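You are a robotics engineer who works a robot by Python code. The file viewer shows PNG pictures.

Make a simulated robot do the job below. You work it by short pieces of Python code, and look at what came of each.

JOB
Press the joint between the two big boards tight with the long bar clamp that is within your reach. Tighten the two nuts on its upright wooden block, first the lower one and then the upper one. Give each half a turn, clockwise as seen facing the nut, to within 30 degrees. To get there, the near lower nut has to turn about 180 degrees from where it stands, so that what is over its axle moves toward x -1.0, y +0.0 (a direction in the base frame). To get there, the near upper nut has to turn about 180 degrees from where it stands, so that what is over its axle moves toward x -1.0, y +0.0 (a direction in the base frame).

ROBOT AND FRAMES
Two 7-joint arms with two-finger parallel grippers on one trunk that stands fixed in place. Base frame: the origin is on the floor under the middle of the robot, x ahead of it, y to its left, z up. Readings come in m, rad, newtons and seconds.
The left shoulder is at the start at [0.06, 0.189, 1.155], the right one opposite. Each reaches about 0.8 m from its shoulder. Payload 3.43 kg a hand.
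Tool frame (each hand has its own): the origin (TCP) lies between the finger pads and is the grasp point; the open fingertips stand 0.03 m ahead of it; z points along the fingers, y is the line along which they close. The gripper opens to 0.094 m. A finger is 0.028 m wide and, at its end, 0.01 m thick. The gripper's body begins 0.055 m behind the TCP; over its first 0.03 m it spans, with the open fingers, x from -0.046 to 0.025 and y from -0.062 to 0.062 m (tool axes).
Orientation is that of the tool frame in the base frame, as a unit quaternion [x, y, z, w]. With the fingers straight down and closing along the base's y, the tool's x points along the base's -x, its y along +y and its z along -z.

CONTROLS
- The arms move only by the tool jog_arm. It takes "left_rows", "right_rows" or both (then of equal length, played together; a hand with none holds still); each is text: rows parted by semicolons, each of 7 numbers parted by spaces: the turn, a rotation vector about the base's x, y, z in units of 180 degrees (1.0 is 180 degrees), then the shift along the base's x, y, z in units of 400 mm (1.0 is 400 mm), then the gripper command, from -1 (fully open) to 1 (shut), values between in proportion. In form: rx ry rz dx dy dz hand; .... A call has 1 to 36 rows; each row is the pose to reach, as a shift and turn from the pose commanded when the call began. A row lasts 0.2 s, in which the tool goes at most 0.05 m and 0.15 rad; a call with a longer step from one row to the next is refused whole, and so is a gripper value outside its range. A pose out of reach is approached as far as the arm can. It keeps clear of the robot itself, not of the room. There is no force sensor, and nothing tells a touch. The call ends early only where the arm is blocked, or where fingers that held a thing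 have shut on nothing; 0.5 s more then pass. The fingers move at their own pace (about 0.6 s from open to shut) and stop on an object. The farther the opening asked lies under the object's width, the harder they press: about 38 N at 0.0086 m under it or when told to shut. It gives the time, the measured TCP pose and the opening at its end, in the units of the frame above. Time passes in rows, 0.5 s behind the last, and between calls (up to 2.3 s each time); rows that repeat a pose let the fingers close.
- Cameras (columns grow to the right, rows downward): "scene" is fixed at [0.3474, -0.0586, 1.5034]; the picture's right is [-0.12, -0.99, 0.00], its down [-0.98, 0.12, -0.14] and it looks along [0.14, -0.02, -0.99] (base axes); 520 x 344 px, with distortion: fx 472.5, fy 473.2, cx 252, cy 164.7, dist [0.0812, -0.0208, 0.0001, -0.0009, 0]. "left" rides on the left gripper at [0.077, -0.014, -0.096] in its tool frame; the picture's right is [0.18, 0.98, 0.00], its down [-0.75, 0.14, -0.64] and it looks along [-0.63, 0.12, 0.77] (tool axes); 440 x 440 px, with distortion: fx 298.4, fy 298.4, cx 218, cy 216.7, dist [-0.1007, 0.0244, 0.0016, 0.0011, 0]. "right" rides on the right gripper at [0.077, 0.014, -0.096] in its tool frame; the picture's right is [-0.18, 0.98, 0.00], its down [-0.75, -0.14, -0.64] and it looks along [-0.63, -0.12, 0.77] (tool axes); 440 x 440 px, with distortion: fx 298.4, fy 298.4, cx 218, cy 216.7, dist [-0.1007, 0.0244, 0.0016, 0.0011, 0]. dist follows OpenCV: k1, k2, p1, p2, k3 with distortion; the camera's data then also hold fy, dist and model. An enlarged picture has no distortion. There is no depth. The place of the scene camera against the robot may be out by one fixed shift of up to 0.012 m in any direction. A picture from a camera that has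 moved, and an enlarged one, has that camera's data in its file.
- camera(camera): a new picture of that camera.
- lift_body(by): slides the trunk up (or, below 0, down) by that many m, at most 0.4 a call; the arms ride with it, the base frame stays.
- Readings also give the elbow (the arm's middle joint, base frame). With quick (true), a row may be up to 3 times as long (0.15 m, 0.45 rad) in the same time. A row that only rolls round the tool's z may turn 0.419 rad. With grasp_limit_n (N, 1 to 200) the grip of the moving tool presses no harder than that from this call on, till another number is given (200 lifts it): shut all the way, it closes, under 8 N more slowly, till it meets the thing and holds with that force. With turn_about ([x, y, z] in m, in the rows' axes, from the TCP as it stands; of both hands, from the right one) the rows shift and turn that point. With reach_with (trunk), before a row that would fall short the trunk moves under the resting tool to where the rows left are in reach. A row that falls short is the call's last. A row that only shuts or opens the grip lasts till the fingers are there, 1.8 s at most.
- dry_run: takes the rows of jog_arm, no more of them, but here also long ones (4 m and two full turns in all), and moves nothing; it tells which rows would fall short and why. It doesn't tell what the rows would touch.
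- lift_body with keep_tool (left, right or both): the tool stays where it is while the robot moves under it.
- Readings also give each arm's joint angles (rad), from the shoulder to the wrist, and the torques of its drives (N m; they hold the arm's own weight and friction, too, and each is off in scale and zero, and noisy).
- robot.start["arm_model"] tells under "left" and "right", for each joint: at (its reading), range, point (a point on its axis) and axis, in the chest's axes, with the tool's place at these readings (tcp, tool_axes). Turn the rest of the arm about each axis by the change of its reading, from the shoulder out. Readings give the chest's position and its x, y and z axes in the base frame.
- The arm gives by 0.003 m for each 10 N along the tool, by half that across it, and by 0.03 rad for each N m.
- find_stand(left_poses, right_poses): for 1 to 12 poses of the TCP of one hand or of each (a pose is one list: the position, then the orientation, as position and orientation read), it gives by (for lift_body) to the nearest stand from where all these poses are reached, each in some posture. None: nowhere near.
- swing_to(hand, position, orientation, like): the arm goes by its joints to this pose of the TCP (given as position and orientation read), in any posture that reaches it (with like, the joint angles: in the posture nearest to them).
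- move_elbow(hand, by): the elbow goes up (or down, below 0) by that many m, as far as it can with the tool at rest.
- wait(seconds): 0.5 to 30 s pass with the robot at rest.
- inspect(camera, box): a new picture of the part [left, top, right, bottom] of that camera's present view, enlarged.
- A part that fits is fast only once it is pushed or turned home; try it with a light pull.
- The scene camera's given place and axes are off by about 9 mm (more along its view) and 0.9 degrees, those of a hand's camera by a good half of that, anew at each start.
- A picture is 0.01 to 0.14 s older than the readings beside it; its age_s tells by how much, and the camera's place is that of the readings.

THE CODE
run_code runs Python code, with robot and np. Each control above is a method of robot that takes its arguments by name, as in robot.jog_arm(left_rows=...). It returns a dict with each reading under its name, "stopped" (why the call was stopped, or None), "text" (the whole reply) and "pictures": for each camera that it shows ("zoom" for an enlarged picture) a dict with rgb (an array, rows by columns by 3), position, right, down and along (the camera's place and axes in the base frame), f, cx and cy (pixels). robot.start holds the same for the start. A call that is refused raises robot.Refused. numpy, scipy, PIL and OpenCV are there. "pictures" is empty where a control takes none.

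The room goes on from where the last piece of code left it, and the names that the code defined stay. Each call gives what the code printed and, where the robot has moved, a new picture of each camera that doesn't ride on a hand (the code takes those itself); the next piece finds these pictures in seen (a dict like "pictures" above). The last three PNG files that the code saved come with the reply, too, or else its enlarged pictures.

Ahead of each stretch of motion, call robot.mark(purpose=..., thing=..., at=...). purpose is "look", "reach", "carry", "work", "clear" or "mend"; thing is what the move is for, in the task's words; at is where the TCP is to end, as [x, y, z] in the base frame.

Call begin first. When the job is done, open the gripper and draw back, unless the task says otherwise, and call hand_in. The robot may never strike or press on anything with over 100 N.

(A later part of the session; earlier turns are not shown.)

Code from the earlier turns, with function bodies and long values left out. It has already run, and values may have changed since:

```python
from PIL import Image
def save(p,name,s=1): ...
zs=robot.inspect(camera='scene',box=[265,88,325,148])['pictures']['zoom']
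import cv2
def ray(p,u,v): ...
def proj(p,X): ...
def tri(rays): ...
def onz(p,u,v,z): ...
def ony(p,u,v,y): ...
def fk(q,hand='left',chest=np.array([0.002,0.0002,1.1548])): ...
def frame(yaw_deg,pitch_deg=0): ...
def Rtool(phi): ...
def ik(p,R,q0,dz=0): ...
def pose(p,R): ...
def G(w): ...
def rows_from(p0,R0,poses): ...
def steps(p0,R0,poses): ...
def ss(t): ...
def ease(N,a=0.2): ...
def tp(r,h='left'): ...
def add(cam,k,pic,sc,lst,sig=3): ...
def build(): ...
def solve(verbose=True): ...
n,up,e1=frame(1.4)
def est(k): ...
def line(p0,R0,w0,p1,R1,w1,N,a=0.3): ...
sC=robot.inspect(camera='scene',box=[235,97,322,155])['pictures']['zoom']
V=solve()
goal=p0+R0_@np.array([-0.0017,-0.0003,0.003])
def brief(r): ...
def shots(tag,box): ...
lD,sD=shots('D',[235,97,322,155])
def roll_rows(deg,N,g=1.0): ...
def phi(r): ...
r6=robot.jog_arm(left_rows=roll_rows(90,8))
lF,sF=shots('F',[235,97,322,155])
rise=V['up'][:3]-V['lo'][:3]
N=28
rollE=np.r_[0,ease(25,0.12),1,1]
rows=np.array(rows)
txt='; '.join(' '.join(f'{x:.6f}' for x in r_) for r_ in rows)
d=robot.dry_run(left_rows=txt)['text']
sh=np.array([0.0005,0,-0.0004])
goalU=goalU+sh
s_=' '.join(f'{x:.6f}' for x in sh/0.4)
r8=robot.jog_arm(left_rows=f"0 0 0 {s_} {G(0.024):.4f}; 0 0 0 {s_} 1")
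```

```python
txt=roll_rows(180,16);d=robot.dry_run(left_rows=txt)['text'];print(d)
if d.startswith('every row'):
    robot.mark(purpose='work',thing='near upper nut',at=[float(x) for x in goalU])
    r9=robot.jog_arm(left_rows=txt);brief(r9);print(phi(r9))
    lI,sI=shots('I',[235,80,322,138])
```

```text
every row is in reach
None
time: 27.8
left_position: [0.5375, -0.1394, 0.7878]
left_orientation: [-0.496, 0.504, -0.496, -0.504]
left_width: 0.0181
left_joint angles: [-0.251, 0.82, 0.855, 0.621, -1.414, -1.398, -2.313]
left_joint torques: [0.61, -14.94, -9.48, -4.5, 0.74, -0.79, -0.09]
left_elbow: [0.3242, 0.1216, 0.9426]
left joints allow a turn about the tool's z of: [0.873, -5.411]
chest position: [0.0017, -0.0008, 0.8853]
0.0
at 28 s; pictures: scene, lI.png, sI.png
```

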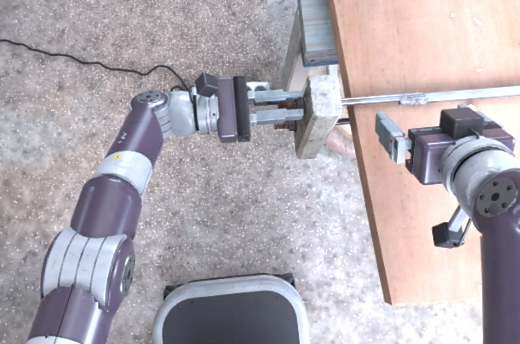

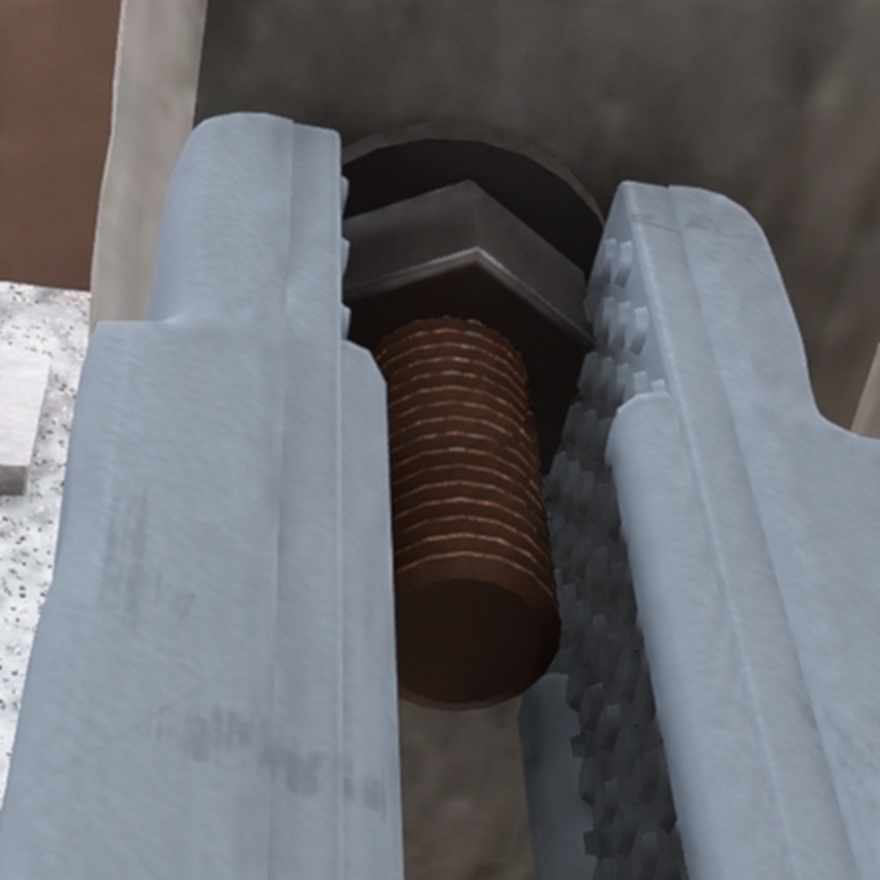

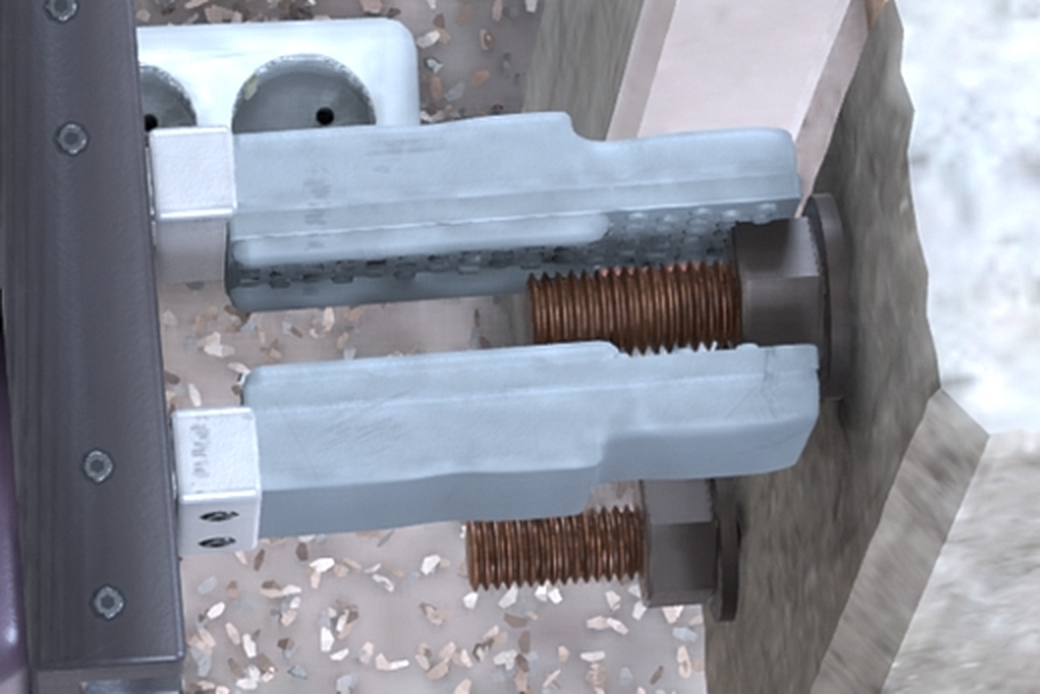

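```python
back=n*0.13
rows=[np.r_[np.zeros(6),G(0.036)]]+[np.r_[0,0,0,back*s/0.4,G(min(0.094,0.036+0.09*s))] for s in ease(6,0.35)]
txt='; '.join(' '.join(f'{x:.6f}' for x in r_) for r_ in rows)
robot.mark(purpose='clear',thing='near upper nut',at=[float(x) for x in goalU+back])
r10=robot.jog_arm(left_rows=txt);brief(r10)
ze=robot.inspect(camera='scene',box=[265,88,325,148])['pictures']['zoom']
Image.fromarray(np.vstack([zs['rgb'][30:270,120:400],ze['rgb'][30:270,120:400]]).astype('uint8')).resize((700,1200),Image.LANCZOS).save('cmp.png')
def shift(box):
    x0,y0,x1,y1=box
    g=lambda p:cv2.resize(cv2.cvtColor(p['rgb'].astype('uint8'),cv2.COLOR_RGB2GRAY),None,fx=8,fy=8,interpolation=cv2.INTER_CUBIC)
    a,b=g(zs),g(ze);m=cv2.matchTemplate(b[(y0-6)*8:(y1+6)*8,(x0-6)*8:(x1+6)*8],a[y0*8:y1*8,x0*8:x1*8],cv2.TM_CCOEFF_NORMED)
    _,v,_,l=cv2.minMaxLoc(m);return np.array(l)/8-6,v
for nm,box,dist in(('lower',(232,176,264,250),0.865),('upper',(275,66,316,142),0.728),('lower bolt',(132,198,170,242),0.865)):
    s,v=shift(box);print(nm,s,round(v,2),'mm',s[0]/zs['f']*dist*1000)
save(robot.camera(camera='left')['pictures']['left'],'lend.png',2)
save(robot.camera(camera='right')['pictures']['right'],'rend.png',2)
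```

```text
None
time: 30.2
left_position: [0.5409, -0.0088, 0.7874]
left_orientation: [0.496, -0.505, 0.494, 0.505]
left_width: 0.0941
left_joint angles: [0.016, 0.761, 0.906, 0.667, -1.597, -1.595, -2.332]
left_joint torques: [-0.15, -14.8, -9.79, -4.49, 0.82, -0.94, 0.04]
left_elbow: [0.3237, 0.1929, 0.9506]
left joints allow a turn about the tool's z of: [0.698, -5.411]
chest position: [0.0018, -0.0002, 0.8853]
lower [1.875 0.   ] 0.64 mm 0.5919467863790648
upper [ 3.25  -0.125] 0.99 mm 0.8635351655169896
lower bolt [0.    0.125] 0.95 mm 0.0
at 30 s; pictures: scene, cmp.png, lend.png, rend.png
```

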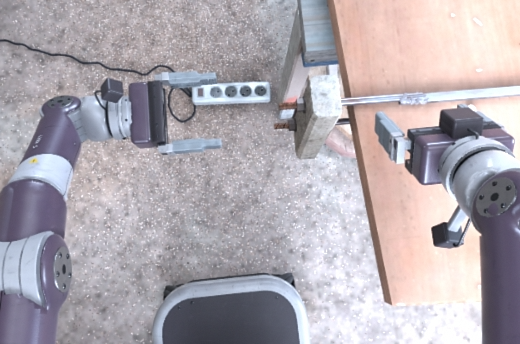

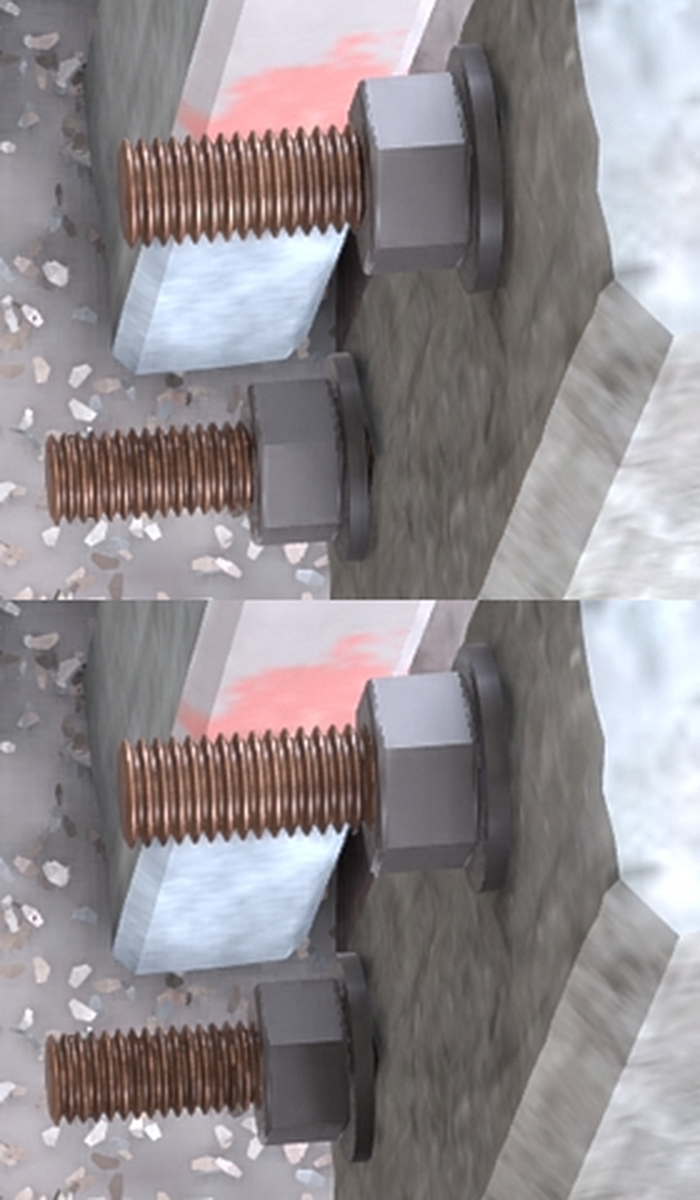

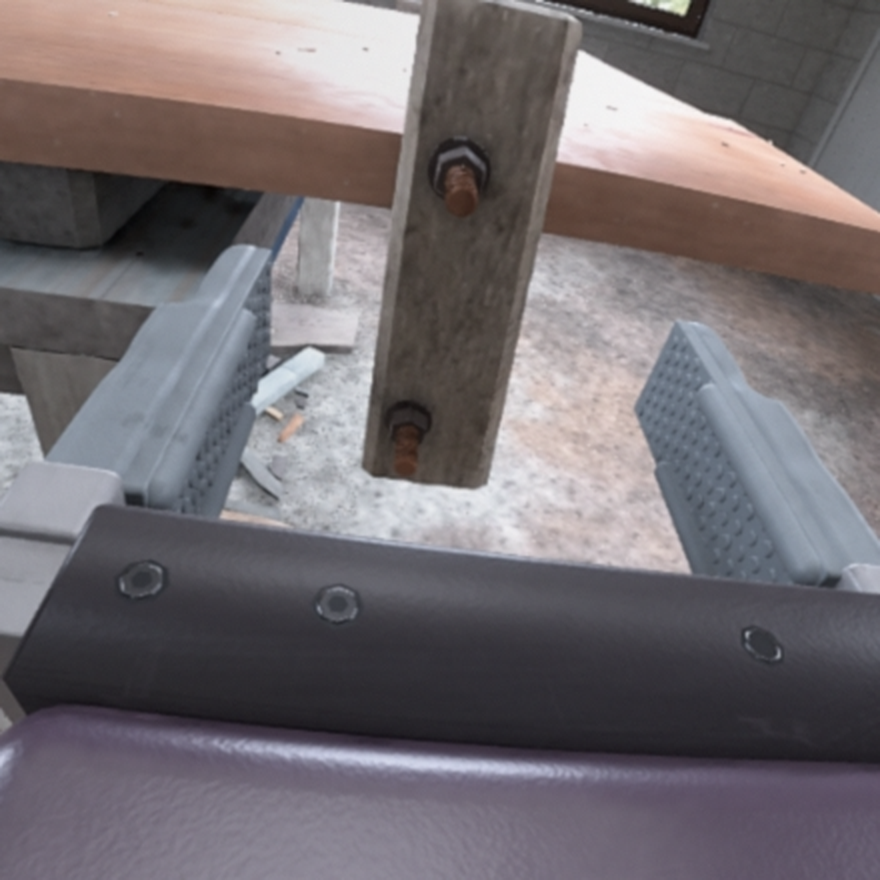

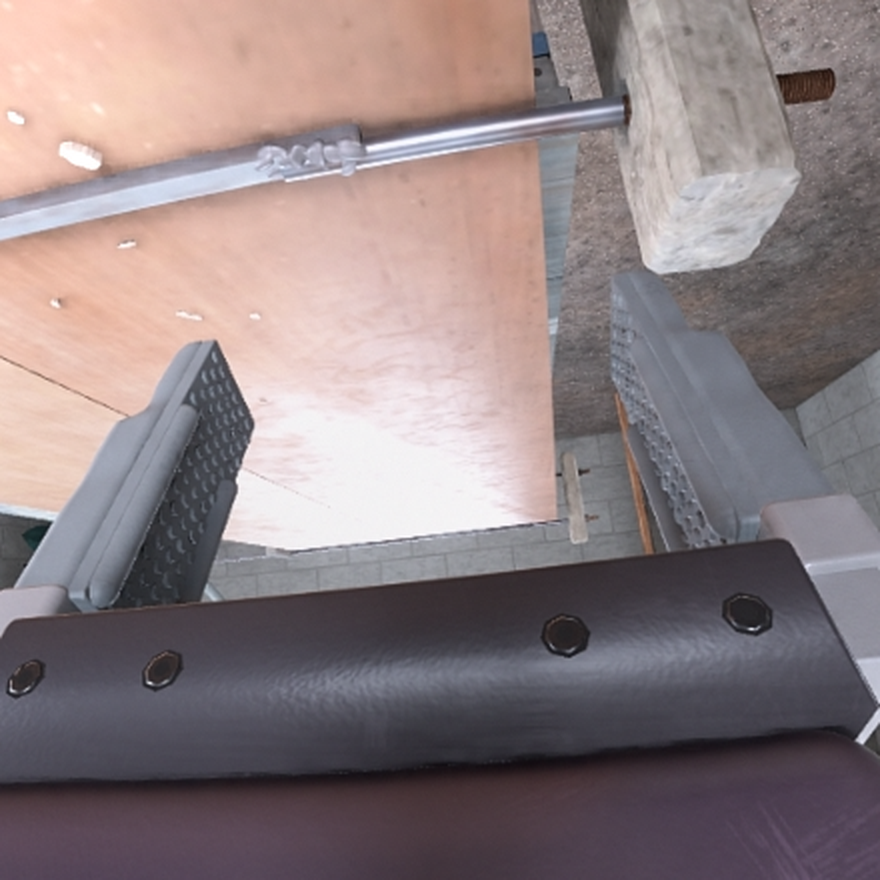

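```python
def gray(p): return cv2.cvtColor(p['rgb'].astype('uint8'),cv2.COLOR_RGB2GRAY).astype('float32')
def shift2(A,B,box,f=gray):
    x0,y0,x1,y1=box
    g=lambda p:cv2.resize(f(p),None,fx=8,fy=8,interpolation=cv2.INTER_CUBIC)
    a,b=g(A),g(B);m=cv2.matchTemplate(b[(y0-5)*8:(y1+5)*8,(x0-5)*8:(x1+5)*8],a[y0*8:y1*8,x0*8:x1*8],cv2.TM_CCOEFF_NORMED)
    _,v,_,l=cv2.minMaxLoc(m);s=np.array(l)/8-5;return s,round(v,2),round(s[0]/A['f']*865,2)
sK=robot.inspect(camera='scene',box=[235,97,322,155])['pictures']['zoom']
print('front top corner',shift2(zs,ze,(216,180,230,196)),'front bottom corner',shift2(zs,ze,(219,238,232,250)),'washer top',shift2(zs,ze,(248,168,266,190)),'washer bottom',shift2(zs,ze,(254,236,272,257)))
print('whole nut, like shading',shift2(sC,sK,(316,122,368,208)))
print('finger drawn in during turn',shift2(sD,sF,(10,25,72,105)))
for nm,(ya,yb,xa,xb),dist in(('lower',(214,222,144,216),865),('upper',(100,108,176,256),728)):
    pr=gray(zs)[ya:yb,xa:xb].mean(0);pr=(pr-pr.mean())*np.hanning(len(pr));F=abs(np.fft.rfft(pr,8192));fr=np.fft.rfftfreq(8192);m=(fr>0.1)&(fr<0.25);print(nm,'pitch mm',1/fr[m][F[m].argmax()]/zs['f']*dist)
Image.fromarray(np.vstack([zs['rgb'][160:262,200:285],ze['rgb'][160:262,200:285]]).astype('uint8')).resize((510,1224),Image.LANCZOS).save('cmp2.png')
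```

```text
front top corner (array([2.75, 0.  ]), 0.94, np.float64(0.87)) front bottom corner (array([ 2.625, -0.125]), 0.81, np.float64(0.83)) washer top (array([ 2.375, -0.125]), 0.91, np.float64(0.75)) washer bottom (array([-0.875,  0.875]), 0.6, np.float64(-0.28))
whole nut, like shading (array([1.875, 0.   ]), 0.86, np.float64(0.57))
finger drawn in during turn (array([2. , 0.5]), 0.97, np.float64(0.61))
lower pitch mm 1.7310943593100578
upper pitch mm 1.7138897821720604
at 30 s; pictures: cmp2.png
```

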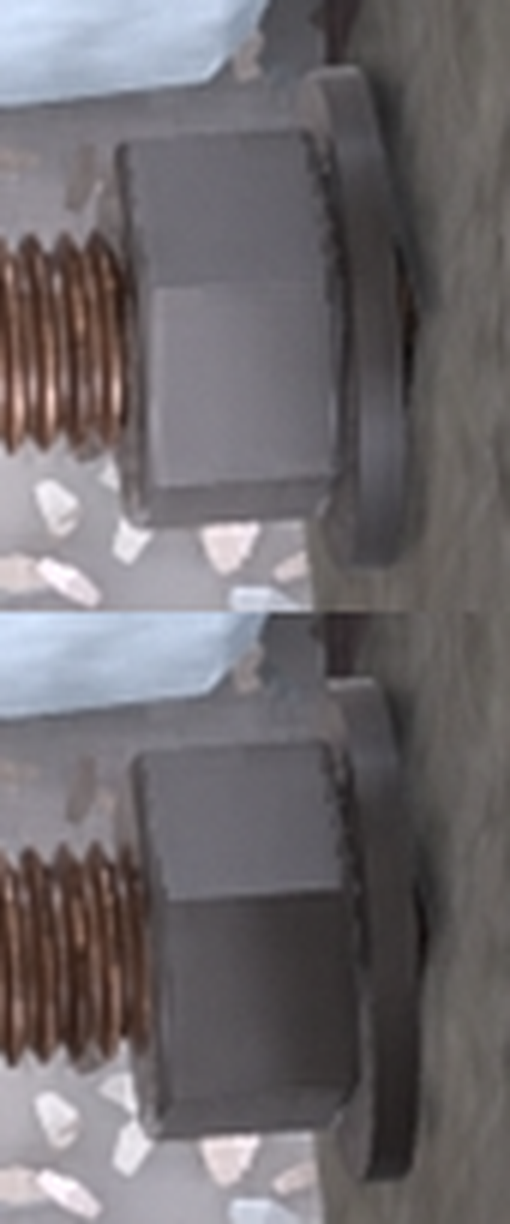

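Request:
hand_in()

```text
Handed in.
```

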